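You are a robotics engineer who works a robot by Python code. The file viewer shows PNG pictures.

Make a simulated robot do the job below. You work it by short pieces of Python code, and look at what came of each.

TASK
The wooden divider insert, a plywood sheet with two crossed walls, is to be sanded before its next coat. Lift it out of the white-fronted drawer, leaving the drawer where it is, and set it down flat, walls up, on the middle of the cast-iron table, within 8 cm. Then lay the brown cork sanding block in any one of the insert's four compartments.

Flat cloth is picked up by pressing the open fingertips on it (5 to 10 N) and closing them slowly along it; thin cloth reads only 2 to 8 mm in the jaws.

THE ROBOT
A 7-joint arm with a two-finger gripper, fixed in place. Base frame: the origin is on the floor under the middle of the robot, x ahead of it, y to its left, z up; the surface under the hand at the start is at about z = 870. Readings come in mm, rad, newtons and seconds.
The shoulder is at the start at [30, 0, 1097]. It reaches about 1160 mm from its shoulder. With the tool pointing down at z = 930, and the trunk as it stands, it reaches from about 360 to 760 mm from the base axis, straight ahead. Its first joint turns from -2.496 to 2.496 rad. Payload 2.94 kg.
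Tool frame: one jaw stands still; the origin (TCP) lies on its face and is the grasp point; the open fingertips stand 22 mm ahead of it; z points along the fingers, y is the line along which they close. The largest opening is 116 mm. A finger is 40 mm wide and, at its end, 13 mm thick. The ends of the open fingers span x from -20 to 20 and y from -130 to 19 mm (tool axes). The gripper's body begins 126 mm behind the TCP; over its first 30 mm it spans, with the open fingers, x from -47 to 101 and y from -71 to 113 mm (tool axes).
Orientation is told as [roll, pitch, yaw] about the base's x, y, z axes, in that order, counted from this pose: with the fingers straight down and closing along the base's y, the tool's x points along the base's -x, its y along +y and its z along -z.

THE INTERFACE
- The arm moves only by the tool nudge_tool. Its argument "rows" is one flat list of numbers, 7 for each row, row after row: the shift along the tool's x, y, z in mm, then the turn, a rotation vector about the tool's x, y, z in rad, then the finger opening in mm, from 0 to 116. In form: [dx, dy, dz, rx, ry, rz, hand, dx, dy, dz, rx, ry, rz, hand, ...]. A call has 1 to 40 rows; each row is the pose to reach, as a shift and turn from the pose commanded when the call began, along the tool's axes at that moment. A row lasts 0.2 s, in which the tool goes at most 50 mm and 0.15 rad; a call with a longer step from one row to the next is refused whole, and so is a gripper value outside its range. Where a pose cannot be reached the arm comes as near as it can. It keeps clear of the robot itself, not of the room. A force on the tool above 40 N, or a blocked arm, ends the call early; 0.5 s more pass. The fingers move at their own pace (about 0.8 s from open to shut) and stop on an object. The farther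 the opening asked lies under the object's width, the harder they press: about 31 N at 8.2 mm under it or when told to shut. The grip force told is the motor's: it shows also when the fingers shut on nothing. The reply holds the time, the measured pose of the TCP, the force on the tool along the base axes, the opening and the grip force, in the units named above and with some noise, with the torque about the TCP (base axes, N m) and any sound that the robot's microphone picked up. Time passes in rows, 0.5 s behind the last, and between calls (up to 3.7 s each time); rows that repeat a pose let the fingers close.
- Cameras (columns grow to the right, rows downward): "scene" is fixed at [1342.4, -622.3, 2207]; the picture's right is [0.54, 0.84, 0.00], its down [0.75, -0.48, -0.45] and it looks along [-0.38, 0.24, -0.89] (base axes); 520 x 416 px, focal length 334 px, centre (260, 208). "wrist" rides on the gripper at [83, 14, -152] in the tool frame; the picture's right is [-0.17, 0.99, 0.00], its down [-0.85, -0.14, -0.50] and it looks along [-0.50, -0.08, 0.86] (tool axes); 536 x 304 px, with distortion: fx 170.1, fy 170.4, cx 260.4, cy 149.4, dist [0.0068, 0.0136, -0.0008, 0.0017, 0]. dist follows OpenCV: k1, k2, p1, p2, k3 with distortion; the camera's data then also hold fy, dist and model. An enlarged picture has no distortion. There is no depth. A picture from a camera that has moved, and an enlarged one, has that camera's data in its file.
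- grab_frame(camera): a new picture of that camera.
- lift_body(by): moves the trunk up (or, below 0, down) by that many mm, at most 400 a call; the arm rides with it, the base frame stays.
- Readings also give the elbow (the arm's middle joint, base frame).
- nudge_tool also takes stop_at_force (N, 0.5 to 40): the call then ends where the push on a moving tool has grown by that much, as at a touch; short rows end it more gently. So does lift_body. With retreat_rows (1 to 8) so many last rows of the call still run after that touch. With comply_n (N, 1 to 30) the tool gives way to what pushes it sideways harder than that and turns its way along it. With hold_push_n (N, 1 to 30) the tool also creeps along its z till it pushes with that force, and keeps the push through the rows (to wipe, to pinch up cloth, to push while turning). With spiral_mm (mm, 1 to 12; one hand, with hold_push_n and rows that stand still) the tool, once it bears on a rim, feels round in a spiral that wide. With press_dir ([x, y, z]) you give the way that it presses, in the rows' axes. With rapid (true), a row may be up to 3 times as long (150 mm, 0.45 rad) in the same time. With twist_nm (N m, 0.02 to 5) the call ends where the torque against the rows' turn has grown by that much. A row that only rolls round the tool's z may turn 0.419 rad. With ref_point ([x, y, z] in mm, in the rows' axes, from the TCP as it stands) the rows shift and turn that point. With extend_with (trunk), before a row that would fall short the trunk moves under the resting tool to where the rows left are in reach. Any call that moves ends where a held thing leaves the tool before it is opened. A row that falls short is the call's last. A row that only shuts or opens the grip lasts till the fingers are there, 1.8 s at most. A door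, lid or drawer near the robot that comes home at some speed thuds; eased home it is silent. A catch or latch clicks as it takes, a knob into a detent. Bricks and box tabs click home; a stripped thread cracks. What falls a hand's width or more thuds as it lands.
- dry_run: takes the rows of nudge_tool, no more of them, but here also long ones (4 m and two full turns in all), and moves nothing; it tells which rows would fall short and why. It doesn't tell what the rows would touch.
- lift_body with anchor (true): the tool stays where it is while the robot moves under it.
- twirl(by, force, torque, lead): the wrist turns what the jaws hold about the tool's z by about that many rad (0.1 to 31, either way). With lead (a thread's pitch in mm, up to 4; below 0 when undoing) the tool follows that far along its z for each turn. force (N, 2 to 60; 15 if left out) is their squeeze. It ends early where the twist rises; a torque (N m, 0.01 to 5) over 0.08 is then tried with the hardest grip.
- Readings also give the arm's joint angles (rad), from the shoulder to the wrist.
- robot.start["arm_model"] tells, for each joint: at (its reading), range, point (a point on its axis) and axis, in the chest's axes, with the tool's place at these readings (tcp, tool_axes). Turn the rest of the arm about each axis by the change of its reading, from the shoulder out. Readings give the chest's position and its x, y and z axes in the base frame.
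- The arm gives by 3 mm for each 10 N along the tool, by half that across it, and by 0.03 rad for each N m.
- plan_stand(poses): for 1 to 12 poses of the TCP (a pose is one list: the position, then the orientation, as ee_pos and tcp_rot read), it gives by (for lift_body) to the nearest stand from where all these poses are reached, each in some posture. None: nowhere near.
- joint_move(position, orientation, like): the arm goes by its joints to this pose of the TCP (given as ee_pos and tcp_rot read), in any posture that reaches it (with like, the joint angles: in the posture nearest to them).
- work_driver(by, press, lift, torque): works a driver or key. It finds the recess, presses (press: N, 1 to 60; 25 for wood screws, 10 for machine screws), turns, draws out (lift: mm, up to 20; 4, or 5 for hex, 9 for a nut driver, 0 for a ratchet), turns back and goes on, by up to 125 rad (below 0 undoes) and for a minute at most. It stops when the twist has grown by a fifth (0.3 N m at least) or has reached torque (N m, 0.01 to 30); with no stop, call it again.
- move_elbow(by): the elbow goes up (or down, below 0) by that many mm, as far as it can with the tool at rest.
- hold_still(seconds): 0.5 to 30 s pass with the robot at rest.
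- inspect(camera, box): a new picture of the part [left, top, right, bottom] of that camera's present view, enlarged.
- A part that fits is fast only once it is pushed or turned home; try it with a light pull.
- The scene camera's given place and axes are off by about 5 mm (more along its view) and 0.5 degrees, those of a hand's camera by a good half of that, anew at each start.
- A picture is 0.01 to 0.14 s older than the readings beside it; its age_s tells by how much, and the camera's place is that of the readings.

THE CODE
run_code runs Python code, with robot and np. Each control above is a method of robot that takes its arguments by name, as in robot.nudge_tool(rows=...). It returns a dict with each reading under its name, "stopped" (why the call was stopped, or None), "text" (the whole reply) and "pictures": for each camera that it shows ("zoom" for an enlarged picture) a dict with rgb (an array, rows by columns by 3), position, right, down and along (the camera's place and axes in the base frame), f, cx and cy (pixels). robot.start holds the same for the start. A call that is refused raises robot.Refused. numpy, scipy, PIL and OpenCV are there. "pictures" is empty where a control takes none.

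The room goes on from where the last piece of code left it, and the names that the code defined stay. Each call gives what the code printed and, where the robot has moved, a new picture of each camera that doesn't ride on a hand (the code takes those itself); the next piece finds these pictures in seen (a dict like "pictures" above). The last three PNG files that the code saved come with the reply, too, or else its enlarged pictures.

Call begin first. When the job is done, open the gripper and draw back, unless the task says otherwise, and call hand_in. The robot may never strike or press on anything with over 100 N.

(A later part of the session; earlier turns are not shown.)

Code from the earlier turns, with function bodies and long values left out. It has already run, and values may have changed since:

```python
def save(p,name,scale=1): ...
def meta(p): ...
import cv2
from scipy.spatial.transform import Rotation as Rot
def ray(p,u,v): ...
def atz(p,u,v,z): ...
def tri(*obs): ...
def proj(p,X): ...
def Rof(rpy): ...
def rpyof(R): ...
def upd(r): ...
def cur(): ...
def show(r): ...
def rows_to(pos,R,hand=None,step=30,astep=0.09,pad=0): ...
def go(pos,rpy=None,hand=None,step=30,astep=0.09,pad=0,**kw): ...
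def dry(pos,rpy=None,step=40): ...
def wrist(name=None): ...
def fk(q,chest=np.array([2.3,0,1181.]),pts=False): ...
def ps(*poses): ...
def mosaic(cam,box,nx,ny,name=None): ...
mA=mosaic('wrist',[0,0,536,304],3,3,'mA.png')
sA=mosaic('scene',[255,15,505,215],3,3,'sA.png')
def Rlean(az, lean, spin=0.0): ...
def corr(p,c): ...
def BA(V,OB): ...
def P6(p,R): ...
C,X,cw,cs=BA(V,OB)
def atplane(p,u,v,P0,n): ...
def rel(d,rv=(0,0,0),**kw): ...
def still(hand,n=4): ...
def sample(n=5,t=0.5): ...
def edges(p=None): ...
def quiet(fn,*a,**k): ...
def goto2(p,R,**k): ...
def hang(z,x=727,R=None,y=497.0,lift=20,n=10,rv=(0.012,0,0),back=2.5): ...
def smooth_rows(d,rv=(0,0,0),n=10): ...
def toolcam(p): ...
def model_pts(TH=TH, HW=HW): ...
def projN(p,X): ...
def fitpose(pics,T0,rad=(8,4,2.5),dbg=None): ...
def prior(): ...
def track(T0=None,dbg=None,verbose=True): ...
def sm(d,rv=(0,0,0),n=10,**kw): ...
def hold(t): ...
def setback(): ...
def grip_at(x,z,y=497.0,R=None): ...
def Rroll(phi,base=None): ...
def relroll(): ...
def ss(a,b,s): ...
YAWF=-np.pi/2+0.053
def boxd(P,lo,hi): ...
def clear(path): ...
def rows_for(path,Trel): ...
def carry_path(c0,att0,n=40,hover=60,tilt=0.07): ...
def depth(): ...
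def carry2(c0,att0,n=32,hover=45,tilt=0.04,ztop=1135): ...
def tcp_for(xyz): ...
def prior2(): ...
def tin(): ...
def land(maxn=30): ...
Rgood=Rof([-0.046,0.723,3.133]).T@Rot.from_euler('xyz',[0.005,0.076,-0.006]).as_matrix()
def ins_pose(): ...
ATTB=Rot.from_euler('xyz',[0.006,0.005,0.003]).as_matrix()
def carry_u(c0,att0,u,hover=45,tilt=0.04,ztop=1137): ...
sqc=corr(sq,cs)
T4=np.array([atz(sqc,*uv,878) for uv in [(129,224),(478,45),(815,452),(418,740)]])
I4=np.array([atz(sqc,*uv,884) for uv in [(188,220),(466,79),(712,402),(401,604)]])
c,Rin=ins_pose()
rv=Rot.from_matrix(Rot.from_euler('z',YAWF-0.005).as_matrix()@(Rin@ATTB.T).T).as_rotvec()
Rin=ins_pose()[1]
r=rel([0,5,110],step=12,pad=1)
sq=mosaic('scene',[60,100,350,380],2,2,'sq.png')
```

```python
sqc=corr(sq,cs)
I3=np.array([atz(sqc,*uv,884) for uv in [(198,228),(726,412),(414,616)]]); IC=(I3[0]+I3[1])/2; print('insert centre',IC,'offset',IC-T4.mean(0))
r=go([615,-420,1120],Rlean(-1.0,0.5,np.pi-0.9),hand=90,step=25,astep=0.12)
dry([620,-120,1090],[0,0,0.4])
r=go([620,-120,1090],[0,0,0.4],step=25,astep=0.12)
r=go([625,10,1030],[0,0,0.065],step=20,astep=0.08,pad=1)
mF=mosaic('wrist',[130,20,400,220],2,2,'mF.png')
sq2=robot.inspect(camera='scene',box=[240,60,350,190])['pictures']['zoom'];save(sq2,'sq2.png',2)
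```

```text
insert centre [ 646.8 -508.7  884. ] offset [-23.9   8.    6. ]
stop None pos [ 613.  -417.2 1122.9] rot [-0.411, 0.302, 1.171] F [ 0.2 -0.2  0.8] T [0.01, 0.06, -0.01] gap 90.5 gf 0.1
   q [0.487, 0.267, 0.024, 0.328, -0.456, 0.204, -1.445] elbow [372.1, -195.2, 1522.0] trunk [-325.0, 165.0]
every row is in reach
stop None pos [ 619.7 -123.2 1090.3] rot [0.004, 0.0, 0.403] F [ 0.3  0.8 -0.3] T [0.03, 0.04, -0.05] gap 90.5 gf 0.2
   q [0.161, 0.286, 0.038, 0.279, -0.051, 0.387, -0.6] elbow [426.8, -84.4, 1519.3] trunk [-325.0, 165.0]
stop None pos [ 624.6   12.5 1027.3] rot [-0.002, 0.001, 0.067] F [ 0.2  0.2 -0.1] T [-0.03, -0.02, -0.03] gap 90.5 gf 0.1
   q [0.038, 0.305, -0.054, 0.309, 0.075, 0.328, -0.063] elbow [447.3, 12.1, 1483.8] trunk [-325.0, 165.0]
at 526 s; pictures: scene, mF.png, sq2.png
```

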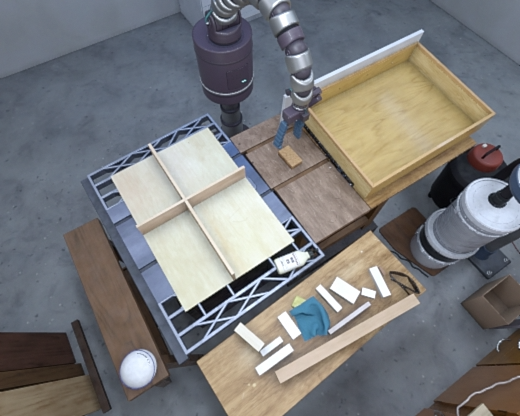

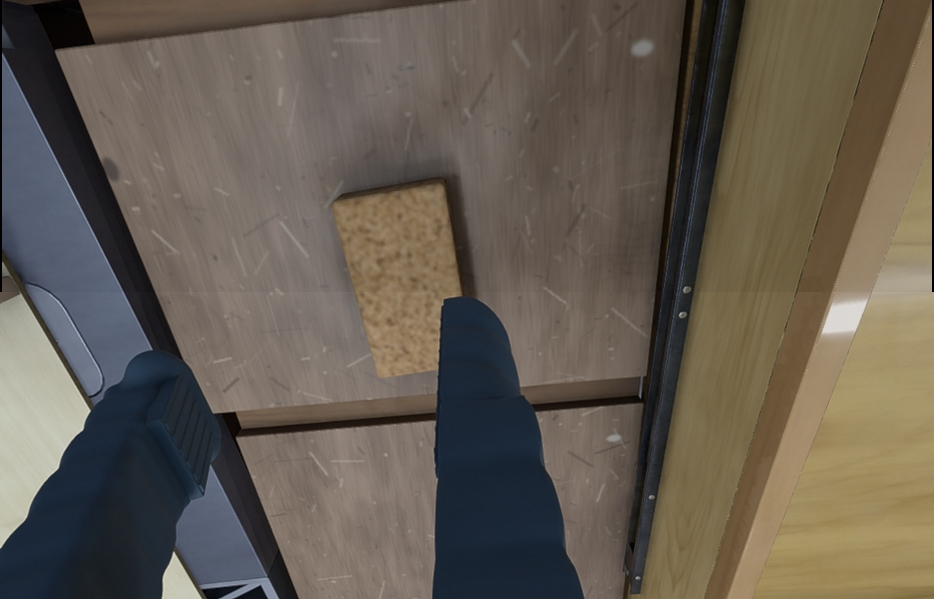

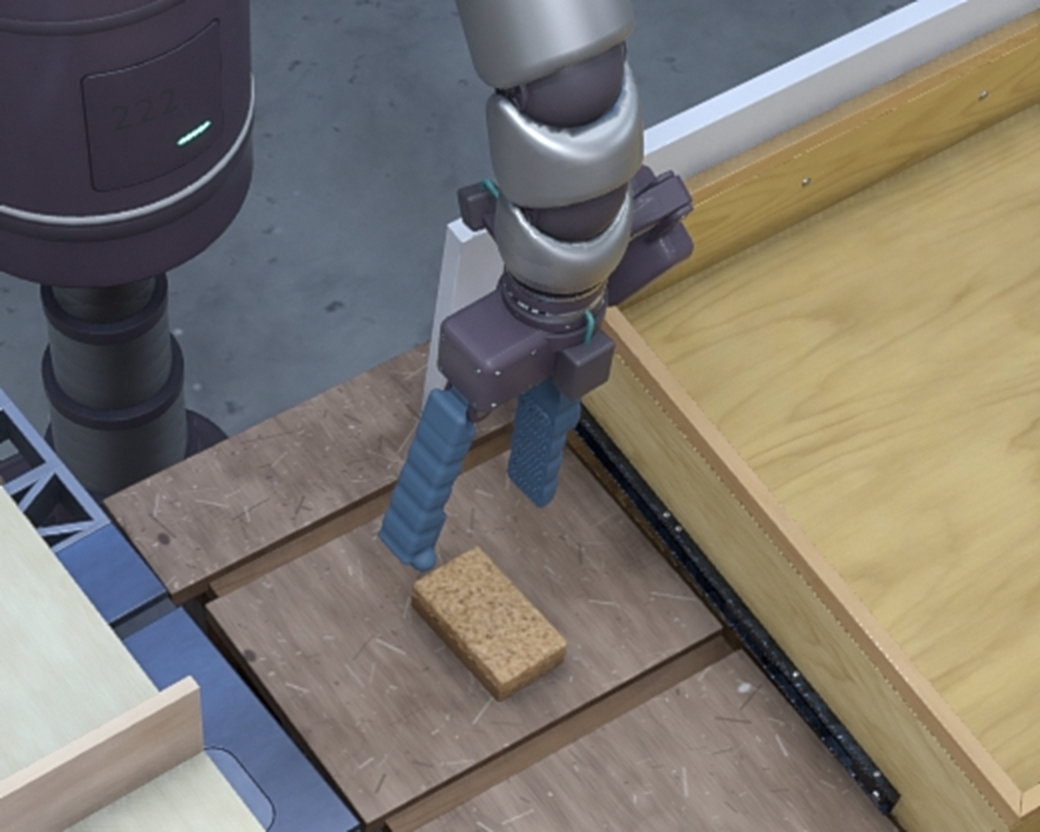

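```python
cF=corr(mF,cw); cA=corr(mA,cw); cS=corr(sA,cs)
NR=tri((cF,333,200),(cA,240,54),(cS,154,814)); NL=tri((cF,443,181),(cA,326,83),(cS,213,780)); FR=tri((cF,379,377),(cA,256,197),(cS,233,904))
print(NR,NL,FR,sep='\n')
print('table',tri((cF,642,47),(cS,282,703)),tri((cF,614,438),(cS,459,910)),tri((cF,110,168),(cS,3,881)),sep='\n')
print('rim',atz(cF,826,290,1017),atz(cF,870,290,1017))
```

```text
(array([587.3, -48.6, 898.1]), array([2.8, 1.9, 1.4]))
(array([582.6,  11.5, 896.2]), array([1.5, 1.3, 2.1]))
(array([695. , -42.9, 898.7]), array([0.5, 0.8, 0.4]))
table
(array([530.7, 122.1, 866.5]), array([0.7, 0.7]))
(array([781.2, 120.9, 870.2]), array([0.3, 0.3]))
(array([ 560.6, -177.2,  869.2]), array([2.1, 2.1]))
rim [ 612.1  142.5 1017. ] [ 613.6  157.7 1017. ]
at 526 s; pictures: none, as the robot has not moved
```

```python
Rc_=Rof([0,0,0.06])
r=goto2(np.array([637,19,990]),Rc_,step=10,pad=1); show(r)
r=go([637,19,925],Rc_,step=5,stop_at_force=3)
sq2=robot.inspect(camera='scene',box=[255,85,345,180])['pictures']['zoom'];save(sq2,'sq2.png',2)
wF=robot.inspect(camera='wrist',box=[130,60,536,290])['pictures']['zoom'];save(wF,'wF.png',2)
```

```text
stop None pos [637.8  19.6 991.8] rot [0.001, -0.002, 0.061] F [-0.3 -0.6  0.1] T [-0.05, 0.03, 0.0] gap 90.5 gf 0.1
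   q [0.035, 0.339, -0.059, 0.293, 0.075, 0.316, -0.038] elbow [464.4, 16.7, 1451.3] trunk [-325.0, 165.0]
stop None pos [635.5  19.8 922.5] rot [0.0, 0.0, 0.063] F [0.9 0.8 0.2] T [-0.01, -0.02, -0.01] gap 90.5 gf 0.1
   q [0.037, 0.38, -0.059, 0.291, 0.066, 0.276, -0.033] elbow [483.2, 15.4, 1396.3] trunk [-325.0, 165.0]
at 531 s; pictures: scene, sq2.png, wF.png
```

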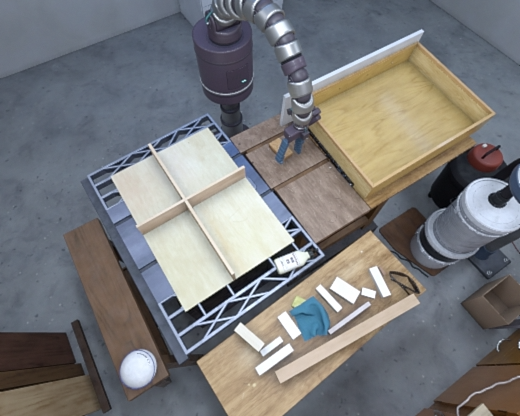

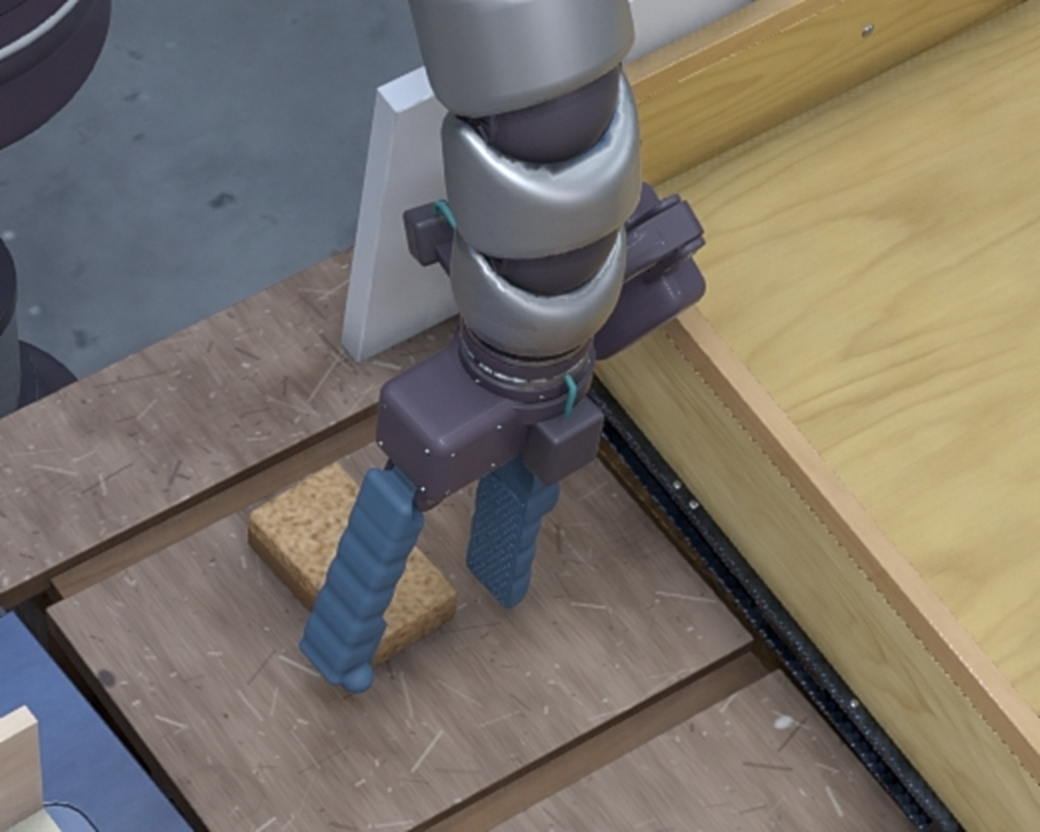

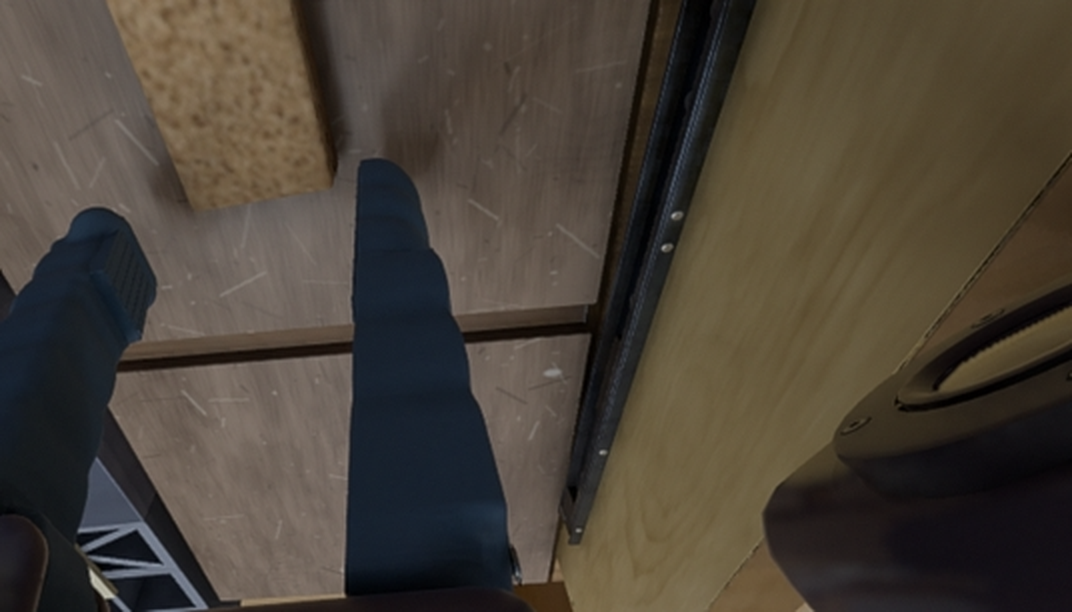

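```python
r=go([637,17.5,897],Rc_,step=3,stop_at_force=2.5)
if not r['stopped']:
    r=rel([0,-2.5,0],step=1,pad=1)
    r=still(68,2); r=still(54,3)
    wF=robot.inspect(camera='wrist',box=[130,20,400,220])['pictures']['zoom'];save(wF,'wF.png',2)
    if r['grip_force']>5:
        r=rel([0,-8,30],step=5,pad=1)
        r=rel([0,-40,100],step=15,pad=2)
        wF=robot.inspect(camera='wrist',box=[130,20,400,220])['pictures']['zoom'];save(wF,'wF2.png',2)
sq2=robot.inspect(camera='scene',box=[240,70,345,190])['pictures']['zoom'];save(sq2,'sq2.png',2)
```

```text
stop None pos [638.1  17.4 897. ] rot [0.0, 0.003, 0.054] F [-0.5  0.5  0.9] T [-0.01, -0.02, -0.02] gap 90.5 gf 0.1
   q [0.04, 0.4, -0.061, 0.284, 0.059, 0.269, -0.024] elbow [493.3, 14.0, 1378.2] trunk [-325.0, 165.0]
stop None pos [637.7  15.5 897.2] rot [0.0, 0.003, 0.054] F [ 0.1 -0.1  0.3] T [-0.01, -0.01, 0.04] gap 90.5 gf 0.1
   q [0.044, 0.4, -0.059, 0.284, 0.059, 0.267, -0.03] elbow [489.8, 13.8, 1374.9] trunk [-325.0, 165.0]
stop None pos [638.1  15.3 896.7] rot [0.0, 0.005, 0.054] F [-0.3 -0.2  0.2] T [0.01, 0.01, 0.0] gap 68.5 gf 0.0
   q [0.044, 0.4, -0.059, 0.284, 0.058, 0.269, -0.028] elbow [491.3, 11.9, 1376.0] trunk [-325.0, 165.0]
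stop None pos [637.9  15.4 897.1] rot [-0.001, 0.005, 0.054] F [ 0.3 -0.1  1.7] T [-0.02, -0.02, 0.01] gap 61.0 gf 24.2
   q [0.044, 0.4, -0.059, 0.283, 0.058, 0.269, -0.026] elbow [489.1, 13.5, 1376.9] trunk [-325.0, 165.0]
stop None pos [636.5   7.9 927.1] rot [0.0, 0.005, 0.054] F [ 0.5  0.3 -0.8] T [-0.02, 0.01, 0.02] gap 61.0 gf 23.7
   q [0.047, 0.379, -0.051, 0.29, 0.058, 0.283, -0.047] elbow [485.2, 5.4, 1400.4] trunk [-325.0, 165.0]
stop None pos [ 636.8  -32.  1027.8] rot [0.0, 0.005, 0.054] F [-0.1  0.  -0.9] T [0.01, 0.0, 0.0] gap 61.0 gf 24.5
   q [0.08, 0.321, -0.024, 0.284, 0.031, 0.349, -0.112] elbow [460.0, -21.4, 1480.1] trunk [-325.0, 165.0]
at 540 s; pictures: scene, wF.png, wF2.png, sq2.png
```

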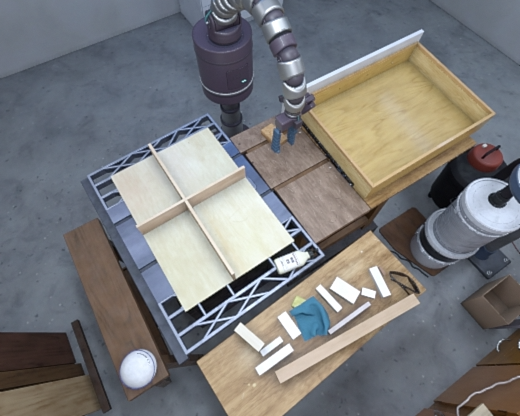

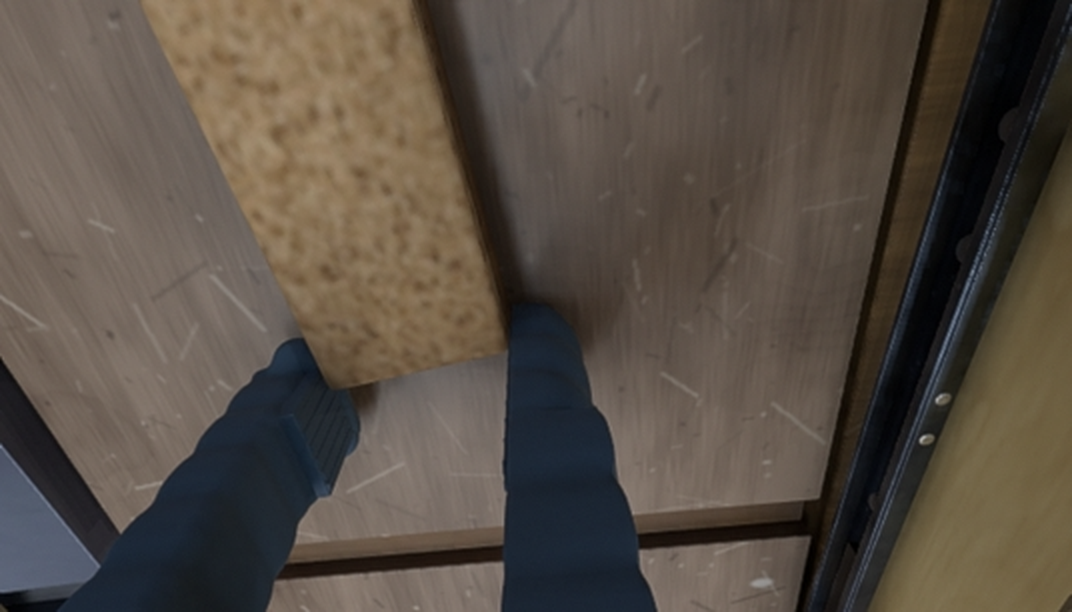

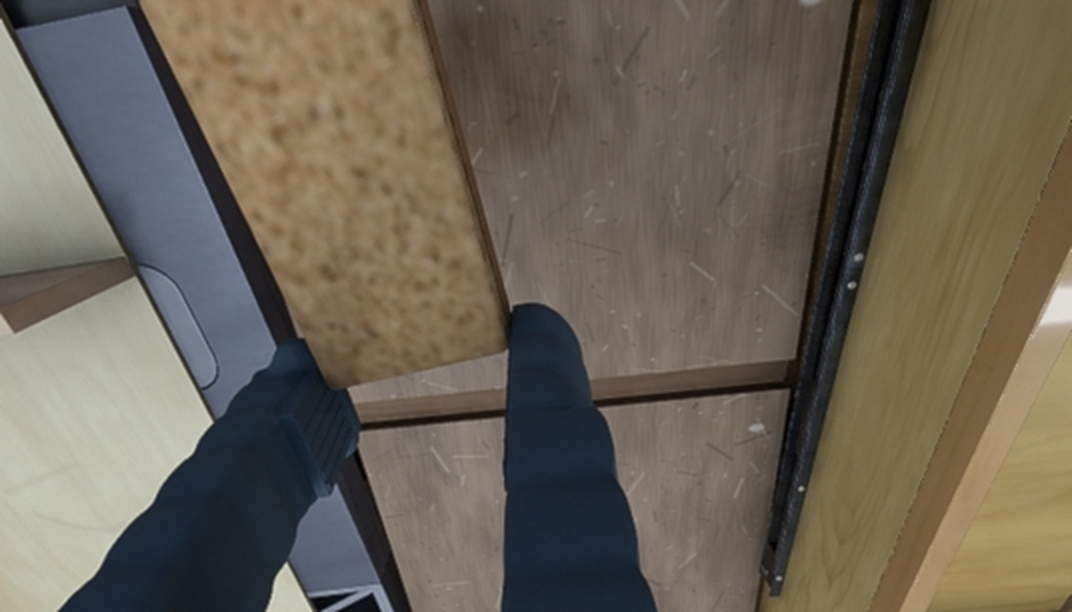

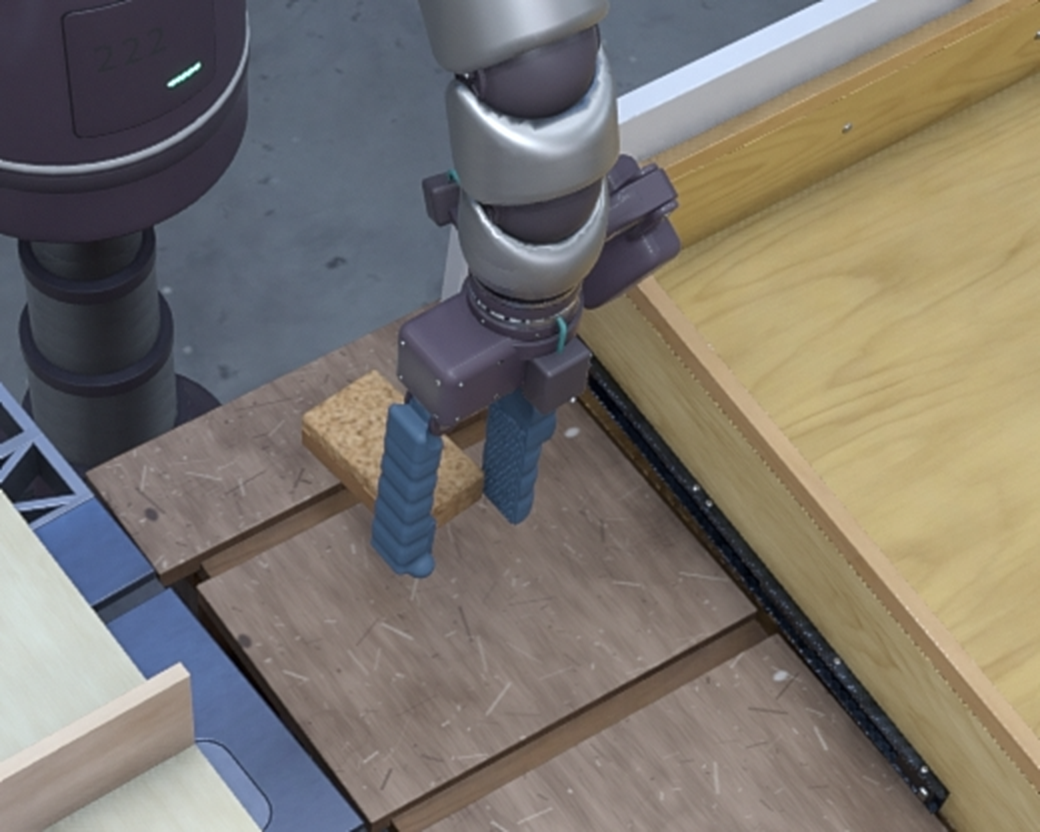

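```python
cW=corr(wF,cw); p,R=cur()
for uv in [(507/2,350/2),(335/2,388/2)]: 
    P=atz(cW,*uv,p[2]+1); print('far corner in tool',R.T@(P-p))
r=go([685,-25,925],step=12,pad=1)
r=rel([0,0,-34],step=2,stop_at_force=2)
wF=robot.inspect(camera='wrist',box=[100,0,420,200])['pictures']['zoom'];save(wF,'wF.png',2)
```

```text
far corner in tool [ 9.7 -1.2 -1. ]
far corner in tool [  5.7 -60.3  -1. ]
stop None pos [683.9 -27.  924.7] rot [0.0, 0.003, 0.054] F [-0.1  0.3 -0.8] T [0.03, -0.01, 0.0] gap 61.0 gf 24.1
   q [0.08, 0.428, -0.03, 0.204, 0.019, 0.347, -0.087] elbow [506.3, -22.4, 1371.8] trunk [-325.0, 165.0]
stop stopped in row 16: the force on the tool changed by as much as was asked; the commanded pose now lies on the row's line, as far along as the tool got pos [685.8 -25.7 896.9] rot [0.0, 0.005, 0.054] F [ 0.8 -0.6  0.3] T [0.02, -0.05, -0.01] gap 61.0 gf 23.9
   q [0.166, 0.445, -0.094, 0.195, 0.052, 0.34, -0.063] elbow [508.0, -25.2, 1348.5] trunk [-323.0, 167.0]
at 546 s; pictures: scene, wF.png
```

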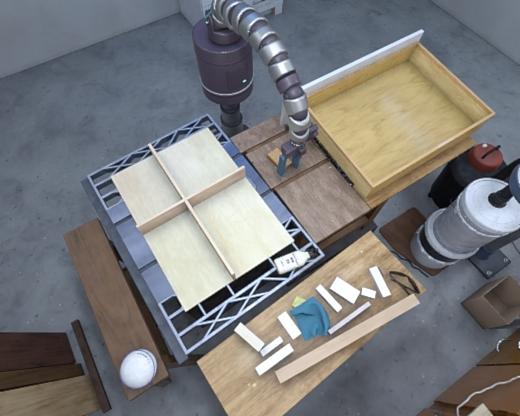

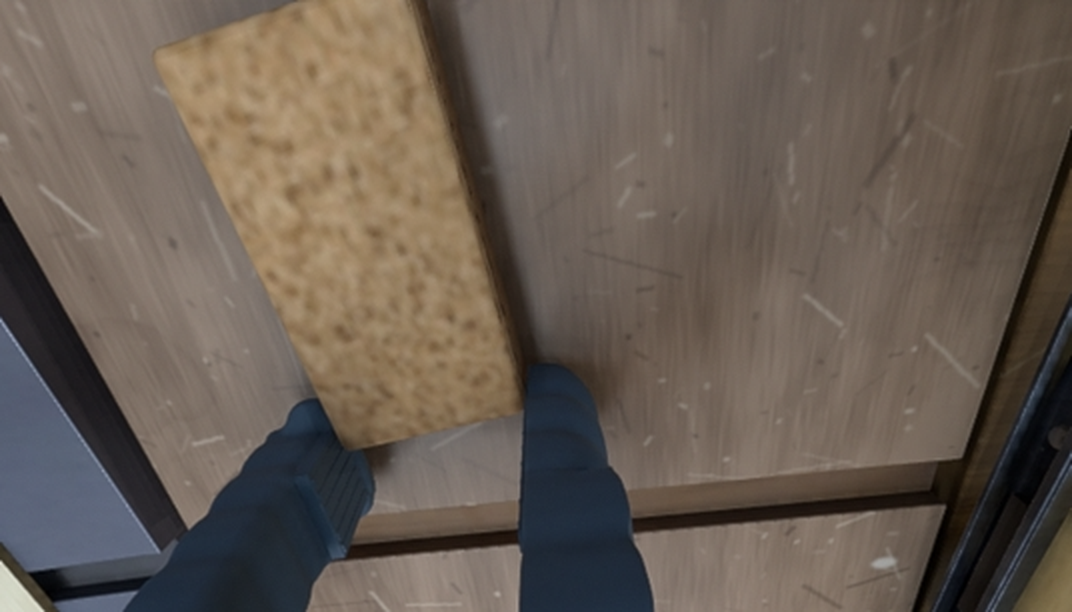

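```python
r=still(88,3)
r=rel([0,5,3],step=3,pad=1)
r=rel([0,0,40],step=8,pad=1)
def block(name=None,z=898):
    p=robot.inspect(camera='wrist',box=[80,0,440,204])['pictures']['zoom']; c=corr(p,cw)
    im=np.asarray(p['rgb']).astype(float); g=cv2.GaussianBlur(im,(0,0),1.5)
    m=(((g[...,0]-g[...,2])/(g.sum(2)+1)>0.135)&(g[...,0]>105)).astype(np.uint8)
    m=cv2.morphologyEx(m,cv2.MORPH_OPEN,np.ones((5,5),np.uint8))
    n,l,st,ce=cv2.connectedComponentsWithStats(m)
    k=min([i for i in range(1,n) if st[i,4]>1500],key=lambda i:abs(ce[i,0]-210))
    cnt=max(cv2.findContours((l==k).astype(np.uint8),cv2.RETR_EXTERNAL,cv2.CHAIN_APPROX_NONE)[0],key=len)[:,0]
    P=np.array([atz(c,u,v,z)[:2] for u,v in cnt],np.float32); rc=cv2.minAreaRect(P); print('block',np.round(rc[0],1),np.round(rc[1],1),round(rc[2],1))
    if name:
        o=np.asarray(p['rgb']).astype(np.uint8).copy(); o[cnt[:,1],cnt[:,0]]=(255,0,0); save(dict(rgb=o),name,2)
    return rc
rc=block('b.png')
```

```text
stop None pos [685.7 -25.7 896.7] rot [0.002, 0.005, 0.054] F [ 0.1 -0.3  0.4] T [0.0, 0.0, 0.02] gap 87.9 gf 0.0
   q [0.166, 0.447, -0.094, 0.195, 0.051, 0.34, -0.063] elbow [508.1, -25.5, 1347.0] trunk [-323.0, 167.0]
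stop None pos [686.  -20.5 901.1] rot [0.0, 0.005, 0.054] F [-0.6 -0.3 -0.6] T [0.01, 0.02, 0.01] gap 87.9 gf 0.1
   q [0.161, 0.443, -0.098, 0.197, 0.054, 0.342, -0.054] elbow [509.3, -21.8, 1350.7] trunk [-323.0, 167.0]
stop None pos [685.4 -20.9 941.8] rot [0.002, 0.005, 0.054] F [-0.3 -1.2  0.3] T [0.0, -0.01, 0.0] gap 87.9 gf 0.1
   q [0.159, 0.419, -0.096, 0.202, 0.068, 0.36, -0.061] elbow [502.5, -19.7, 1381.9] trunk [-323.0, 167.0]
block [623.  -66.6] [108.6  60.9] 6.5
at 550 s; pictures: scene, b.png
```

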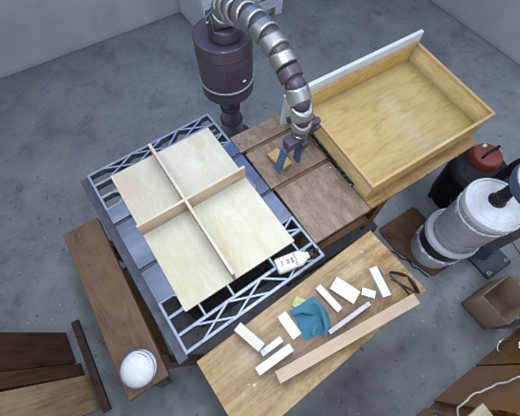

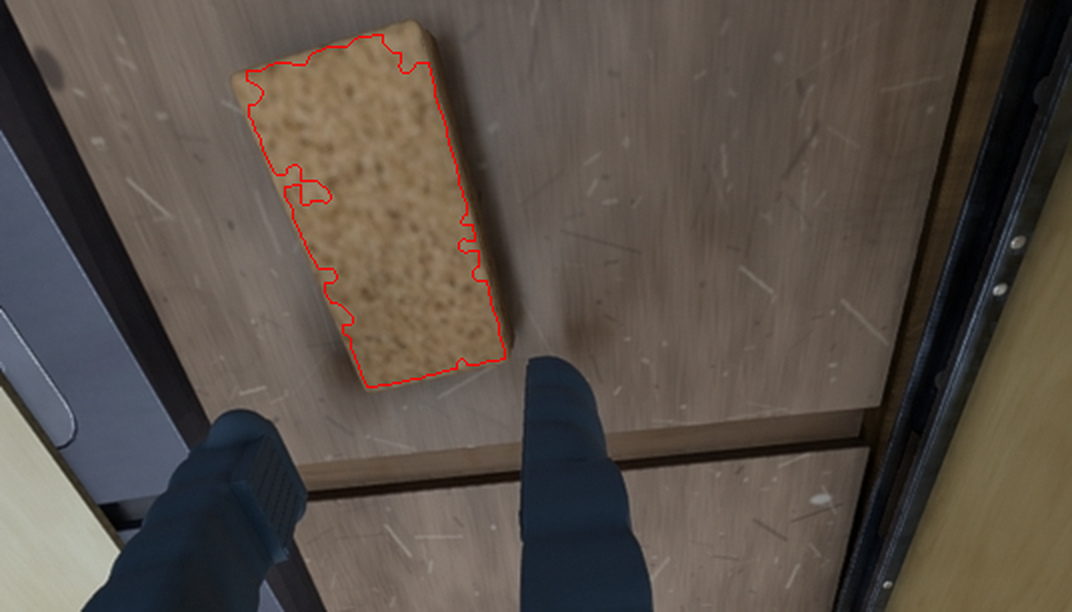

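```python
Rc_=Rof([0,0,0.113])
r=goto2(np.array([618,-30.5,940]),Rc_,step=10,astep=0.03,pad=1); show(r)
wF=robot.inspect(camera='wrist',box=[80,0,440,250])['pictures']['zoom'];save(wF,'wF0.png',2)
r=go([618,-30.5,897],Rc_,step=3,stop_at_force=2.5)
wF=robot.inspect(camera='wrist',box=[80,0,440,250])['pictures']['zoom'];save(wF,'wF.png',2)
sq2=robot.inspect(camera='scene',box=[240,95,330,190])['pictures']['zoom'];save(sq2,'sq2.png',2)
```

```text
stop None pos [617.2 -32.4 939.7] rot [0.005, 0.001, 0.111] F [ 0.  -0.5  0.4] T [0.04, 0.02, 0.03] gap 87.9 gf 0.0
   q [0.141, 0.353, -0.08, 0.321, 0.115, 0.265, -0.195] elbow [470.3, -21.3, 1418.9] trunk [-323.0, 167.0]
stop None pos [617.4 -29.  897. ] rot [0.004, 0.002, 0.111] F [-0.3  0.2  0.2] T [0.02, -0.01, 0.01] gap 87.9 gf 0.0
   q [0.143, 0.382, -0.084, 0.314, 0.106, 0.244, -0.183] elbow [480.4, -20.2, 1385.0] trunk [-323.0, 167.0]
at 555 s; pictures: scene, wF0.png, wF.png, sq2.png
```

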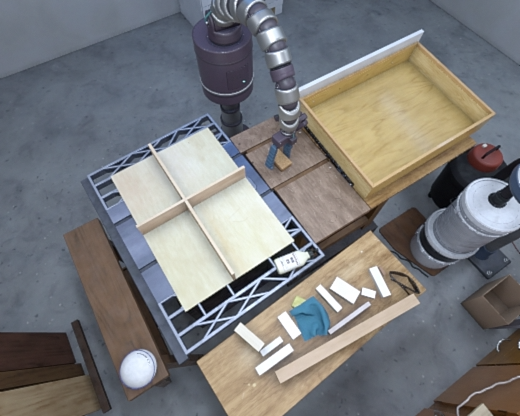

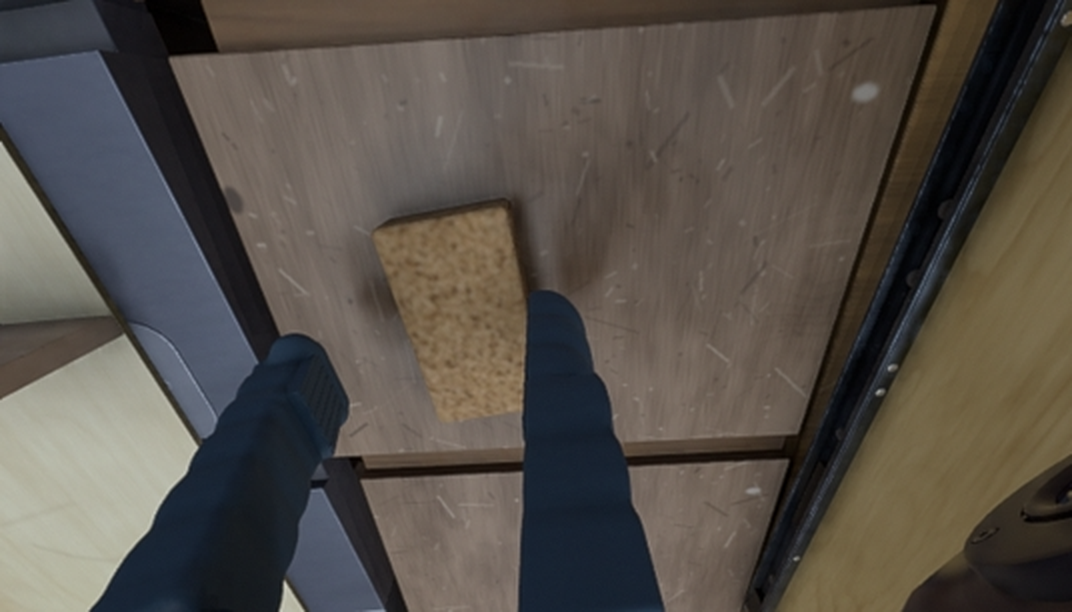

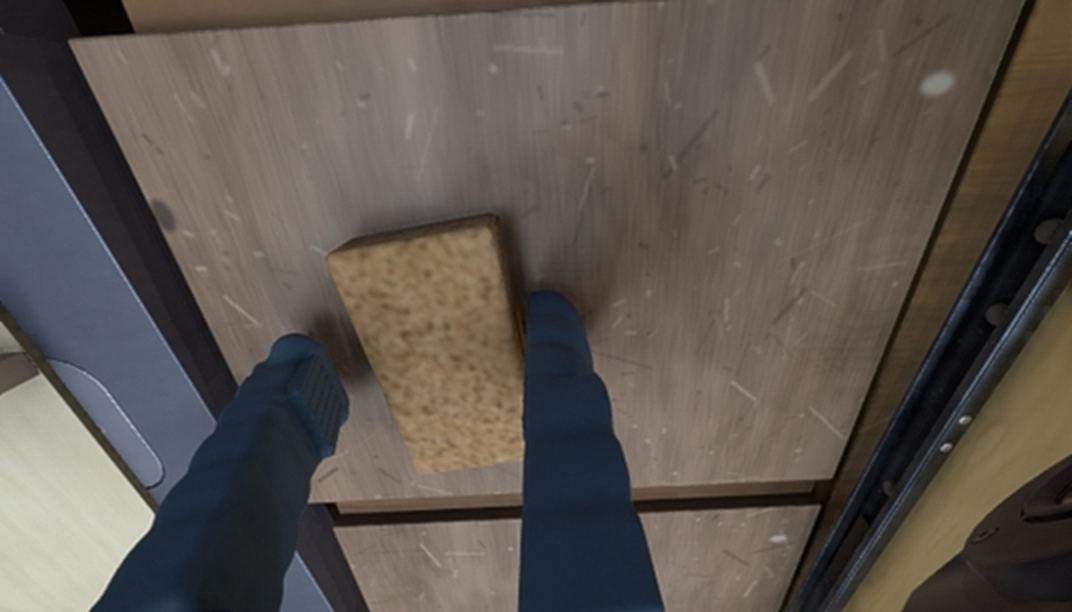

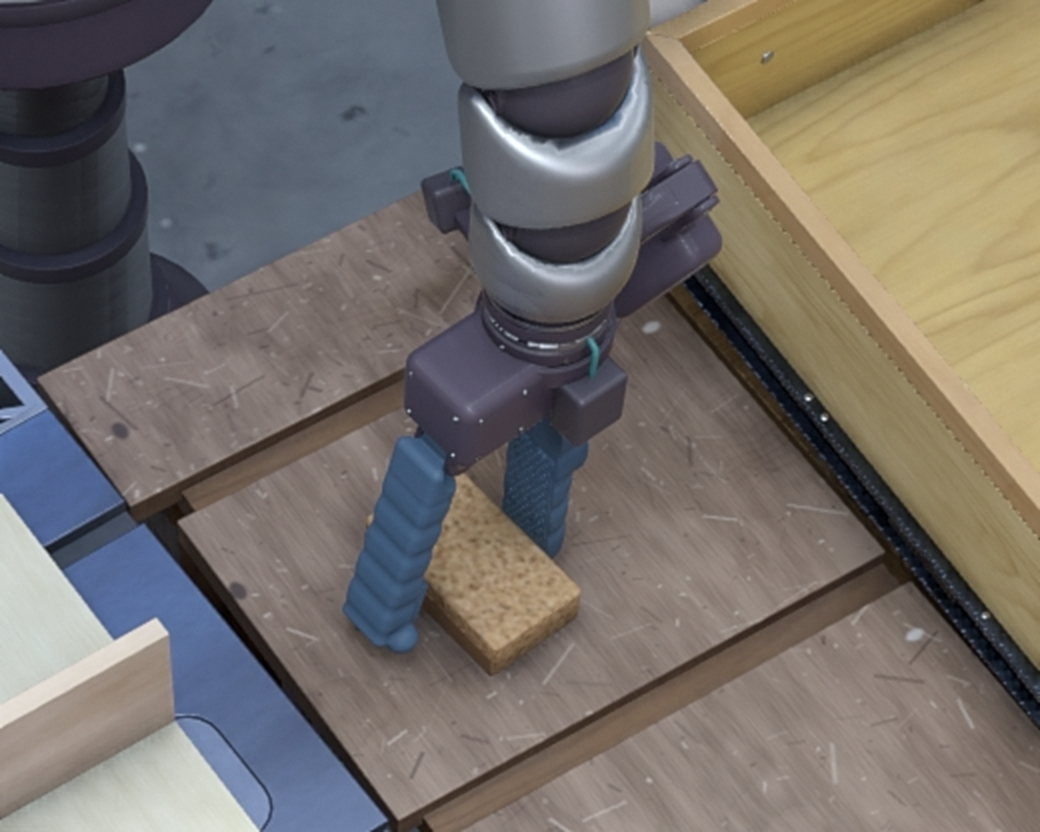

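```python
r=rel([0.5,-5.5,0],step=1.5,pad=1)
r=still(68,2); r=still(54,3)
r=rel([0,0,30],step=6); r=rel([0,-20,100],step=15,pad=1)
if 55<r['finger_gap']<66 and r['grip_force']>8:
    Rp=Rof([0,0,0.03])
    dry([455,-375,1030],Rp)
    r=go([455,-375,1030],Rp,step=22,pad=1)
    print(robot.dry_run(rows=rows_to(np.array([455,-375,905.]),Rp,step=10))['text'])
wF=wrist('wF.png')
sq2=robot.inspect(camera='scene',box=[90,90,300,300])['pictures']['zoom'];save(sq2,'sq2.png',2)
```

```text
stop None pos [618.7 -35.2 895.6] rot [0.005, 0.002, 0.111] F [-0.1  0.  -0.1] T [0.02, 0.04, 0.01] gap 87.9 gf 0.1
   q [0.148, 0.384, -0.079, 0.314, 0.103, 0.244, -0.192] elbow [483.6, -24.9, 1385.2] trunk [-323.0, 167.0]
stop None pos [618.7 -34.5 896.8] rot [0.006, 0.0, 0.12] F [0.7 1.8 0.1] T [0.01, 0.02, -0.03] gap 67.3 gf 0.0
   q [0.148, 0.384, -0.079, 0.312, 0.101, 0.246, -0.201] elbow [483.6, -24.9, 1385.2] trunk [-323.0, 167.0]
stop None pos [618.4 -34.5 897.2] rot [0.006, 0.001, 0.12] F [0.1 0.1 0.8] T [-0.04, 0.03, 0.0] gap 60.5 gf 24.6
   q [0.148, 0.384, -0.079, 0.312, 0.103, 0.246, -0.202] elbow [483.6, -24.9, 1385.2] trunk [-323.0, 167.0]
stop None pos [618.4 -34.1 926.8] rot [0.006, 0.001, 0.12] F [-0.8  0.1 -0.2] T [0.02, 0.01, 0.02] gap 60.5 gf 24.7
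   q [0.143, 0.363, -0.075, 0.316, 0.105, 0.264, -0.204] elbow [473.3, -24.6, 1409.2] trunk [-323.0, 167.0]
stop None pos [ 617.3  -54.  1026.9] rot [0.001, 0.005, 0.119] F [-0.7 -0.2 -0.6] T [-0.01, 0.02, 0.0] gap 60.5 gf 24.8
   q [0.154, 0.304, -0.056, 0.312, 0.084, 0.328, -0.23] elbow [446.7, -36.2, 1483.0] trunk [-323.0, 167.0]
every row is in reach
stop None pos [ 453.4 -374.  1027.8] rot [-0.002, -0.004, 0.033] F [ 0.2  0.3 -0.6] T [0.02, -0.02, 0.0] gap 60.5 gf 23.9
   q [0.567, 0.278, 0.154, 0.349, -0.264, 0.302, -0.667] elbow [320.7, -278.8, 1492.6] trunk [-323.0, 167.0]
every row is in reach
at 566 s; pictures: scene, wF.png, sq2.png
```

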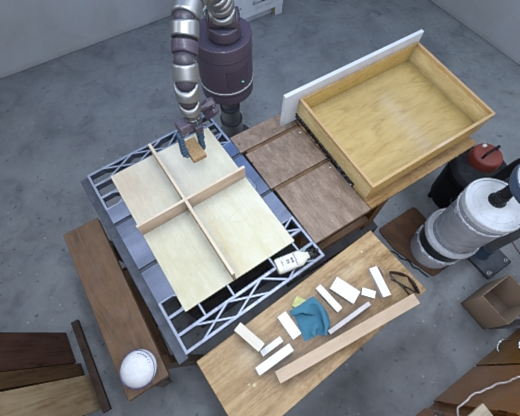

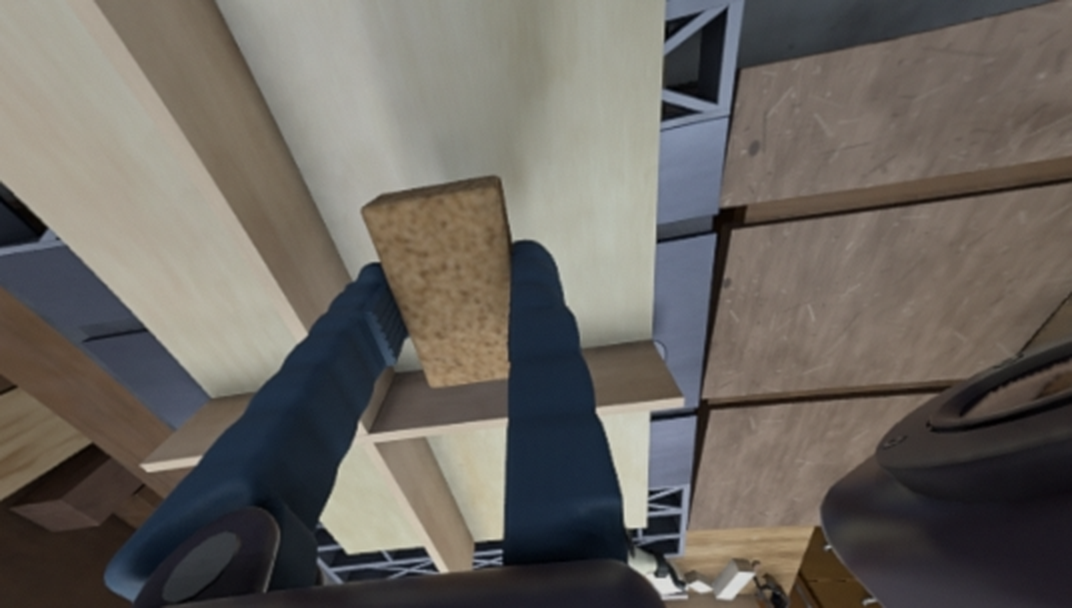

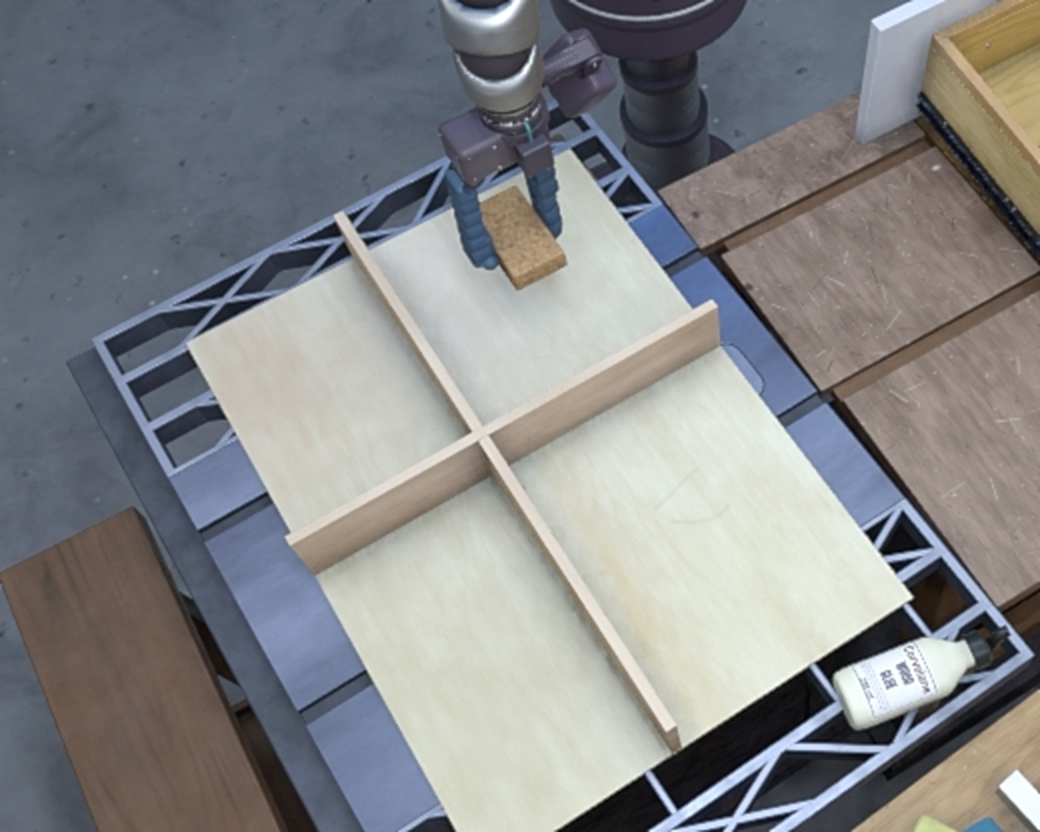

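```python
r=go([460,-378,935],Rp,step=12,pad=1)
r=rel([0,0,-36],step=2,stop_at_force=2.5)
if r['stopped'] and r['ee_pos'][2]<920:
    r=still(88,3)
    r=rel([0,5,2],step=2.5,pad=1)
    r=rel([0,0,60],step=8)
    r=rel([0,0,120],step=20,hand=116,pad=1)
wF=wrist('wF.png')
```

```text
stop None pos [ 463.1 -378.5  936.2] rot [-0.001, -0.003, 0.024] F [-0.8 -0.3  0.3] T [0.0, 0.01, -0.02] gap 60.5 gf 24.8
   q [0.539, 0.342, 0.173, 0.335, -0.255, 0.253, -0.675] elbow [350.3, -292.4, 1421.7] trunk [-323.0, 167.0]
stop stopped in row 14: the force on the tool changed by as much as was asked; the commanded pose now lies on the row's line, as far along as the tool got pos [ 463.7 -380.1  911.2] rot [-0.001, -0.001, 0.024] F [ 0.3  0.5 -0.4] T [0.01, 0.02, 0.0] gap 60.5 gf 24.4
   q [0.531, 0.361, 0.18, 0.332, -0.251, 0.241, -0.686] elbow [353.8, -293.1, 1400.2] trunk [-323.0, 167.0]
stop None pos [ 462.8 -379.6  910.9] rot [0.001, -0.001, 0.024] F [-0.2 -0.5  0.5] T [-0.03, 0.0, -0.01] gap 88.2 gf 0.0
   q [0.532, 0.361, 0.18, 0.332, -0.251, 0.241, -0.686] elbow [353.8, -293.1, 1400.2] trunk [-323.0, 167.0]
stop None pos [ 461.2 -374.9  913.2] rot [0.003, 0.002, 0.023] F [-0.4 -0.2 -0.5] T [0.0, 0.05, -0.01] gap 88.2 gf 0.1
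   q [0.532, 0.356, 0.175, 0.337, -0.253, 0.237, -0.672] elbow [352.4, -293.9, 1406.7] trunk [-323.0, 167.0]
stop None pos [ 461.  -375.1  971.8] rot [0.003, 0.001, 0.023] F [ 0.7 -0.4 -0.7] T [-0.02, 0.01, -0.02] gap 88.2 gf 0.0
   q [0.541, 0.316, 0.169, 0.342, -0.267, 0.272, -0.658] elbow [340.9, -284.1, 1451.6] trunk [-323.0, 167.0]
stop None pos [ 461.7 -371.5 1095.4] rot [0.003, 0.002, 0.023] F [0.1 0.2 0.5] T [0.02, 0.02, 0.03] gap 116.2 gf 0.1
   q [0.525, 0.248, 0.166, 0.321, -0.272, 0.367, -0.654] elbow [311.5, -261.6, 1534.3] trunk [-323.0, 167.0]
at 578 s; pictures: scene, wF.png
```

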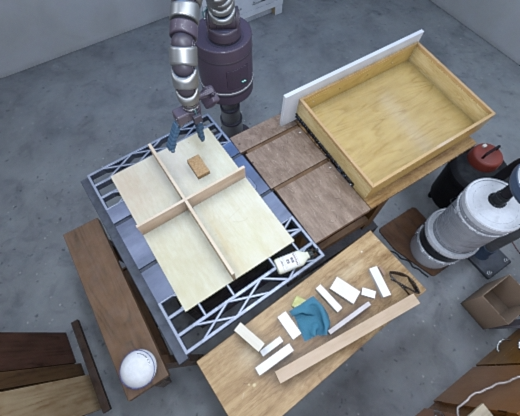

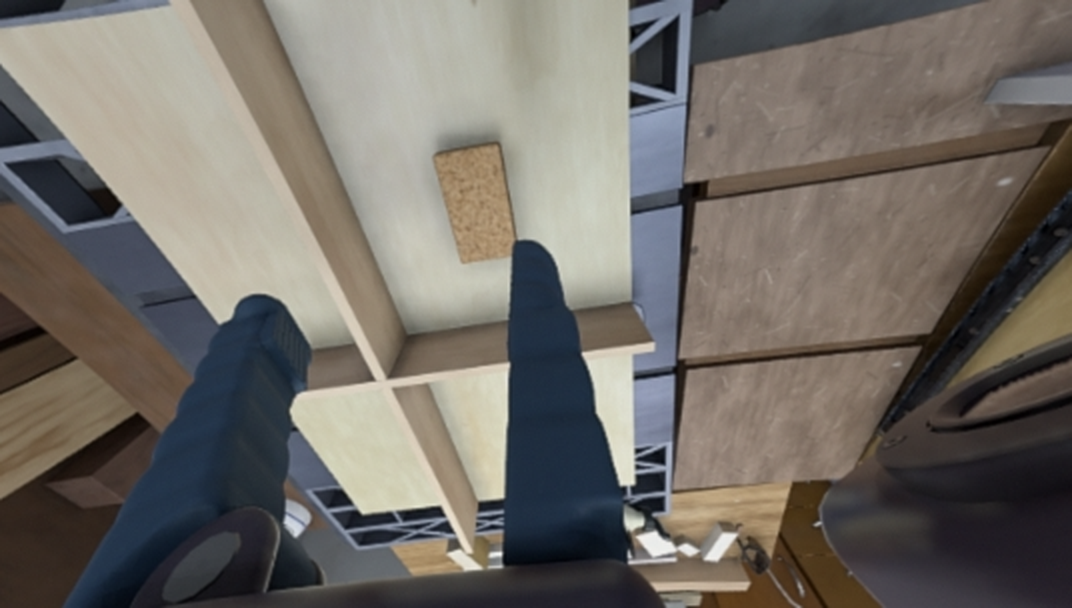

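```python
r=go([600,-90,1180],[0,0,0],step=25,pad=1)
r=upd(robot.hold_still(seconds=2)); print(r['text'])
fB=mosaic('scene',[60,100,350,380],3,3,'fB.png'); fA=mosaic('scene',[255,15,505,215],3,3,'fA.png')
d=np.abs(seen['scene']['rgb'].astype(float)-robot.start['pictures']['scene']['rgb'].astype(float)).mean(2)
now=robot.grab_frame(camera='scene')['pictures']['scene']['rgb']
d=np.abs(np.asarray(now,float)-np.asarray(robot.start['pictures']['scene']['rgb'],float)).mean(2)
save(dict(rgb=np.clip(d*4,0,255)),'diff.png',2)
```

```text
stop None pos [ 601.3  -90.7 1177.7] rot [-0.004, 0.003, 0.007] F [-0.8 -0.6 -0.3] T [-0.02, -0.03, -0.04] gap 116.2 gf 0.2
   q [0.15, 0.232, 0.005, 0.276, -0.01, 0.447, -0.162] elbow [391.4, -58.5, 1577.0] trunk [-323.0, 167.0]
time: 583.7
ee_pos: [601.3, -90.7, 1177.8]
tcp_rot: [-0.004, 0.003, 0.007]
contact_force: [0.3, 0.4, -0.1]
mean force: [0.0, -0.02, 0.04]
wrist_torque: [0.01, 0.01, 0.01]
finger_gap: 116.2
grip_force: 0.1
joint angles: [0.15, 0.232, 0.005, 0.276, -0.01, 0.447, -0.161]
elbow: [391.4, -58.5, 1577.0]
trunk travel left (down, up): [-323.0, 167.0]
chest position: [2.4, -0.6, 1229.0]
chest axes: [[1.0, 0.0, -0.002], [0.0, 1.0, 0.0004], [0.002, -0.0004, 1.0]]
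stops so far: 2, the hardest at 50 N
at 584 s; pictures: scene, fB.png, fA.png, diff.png
```

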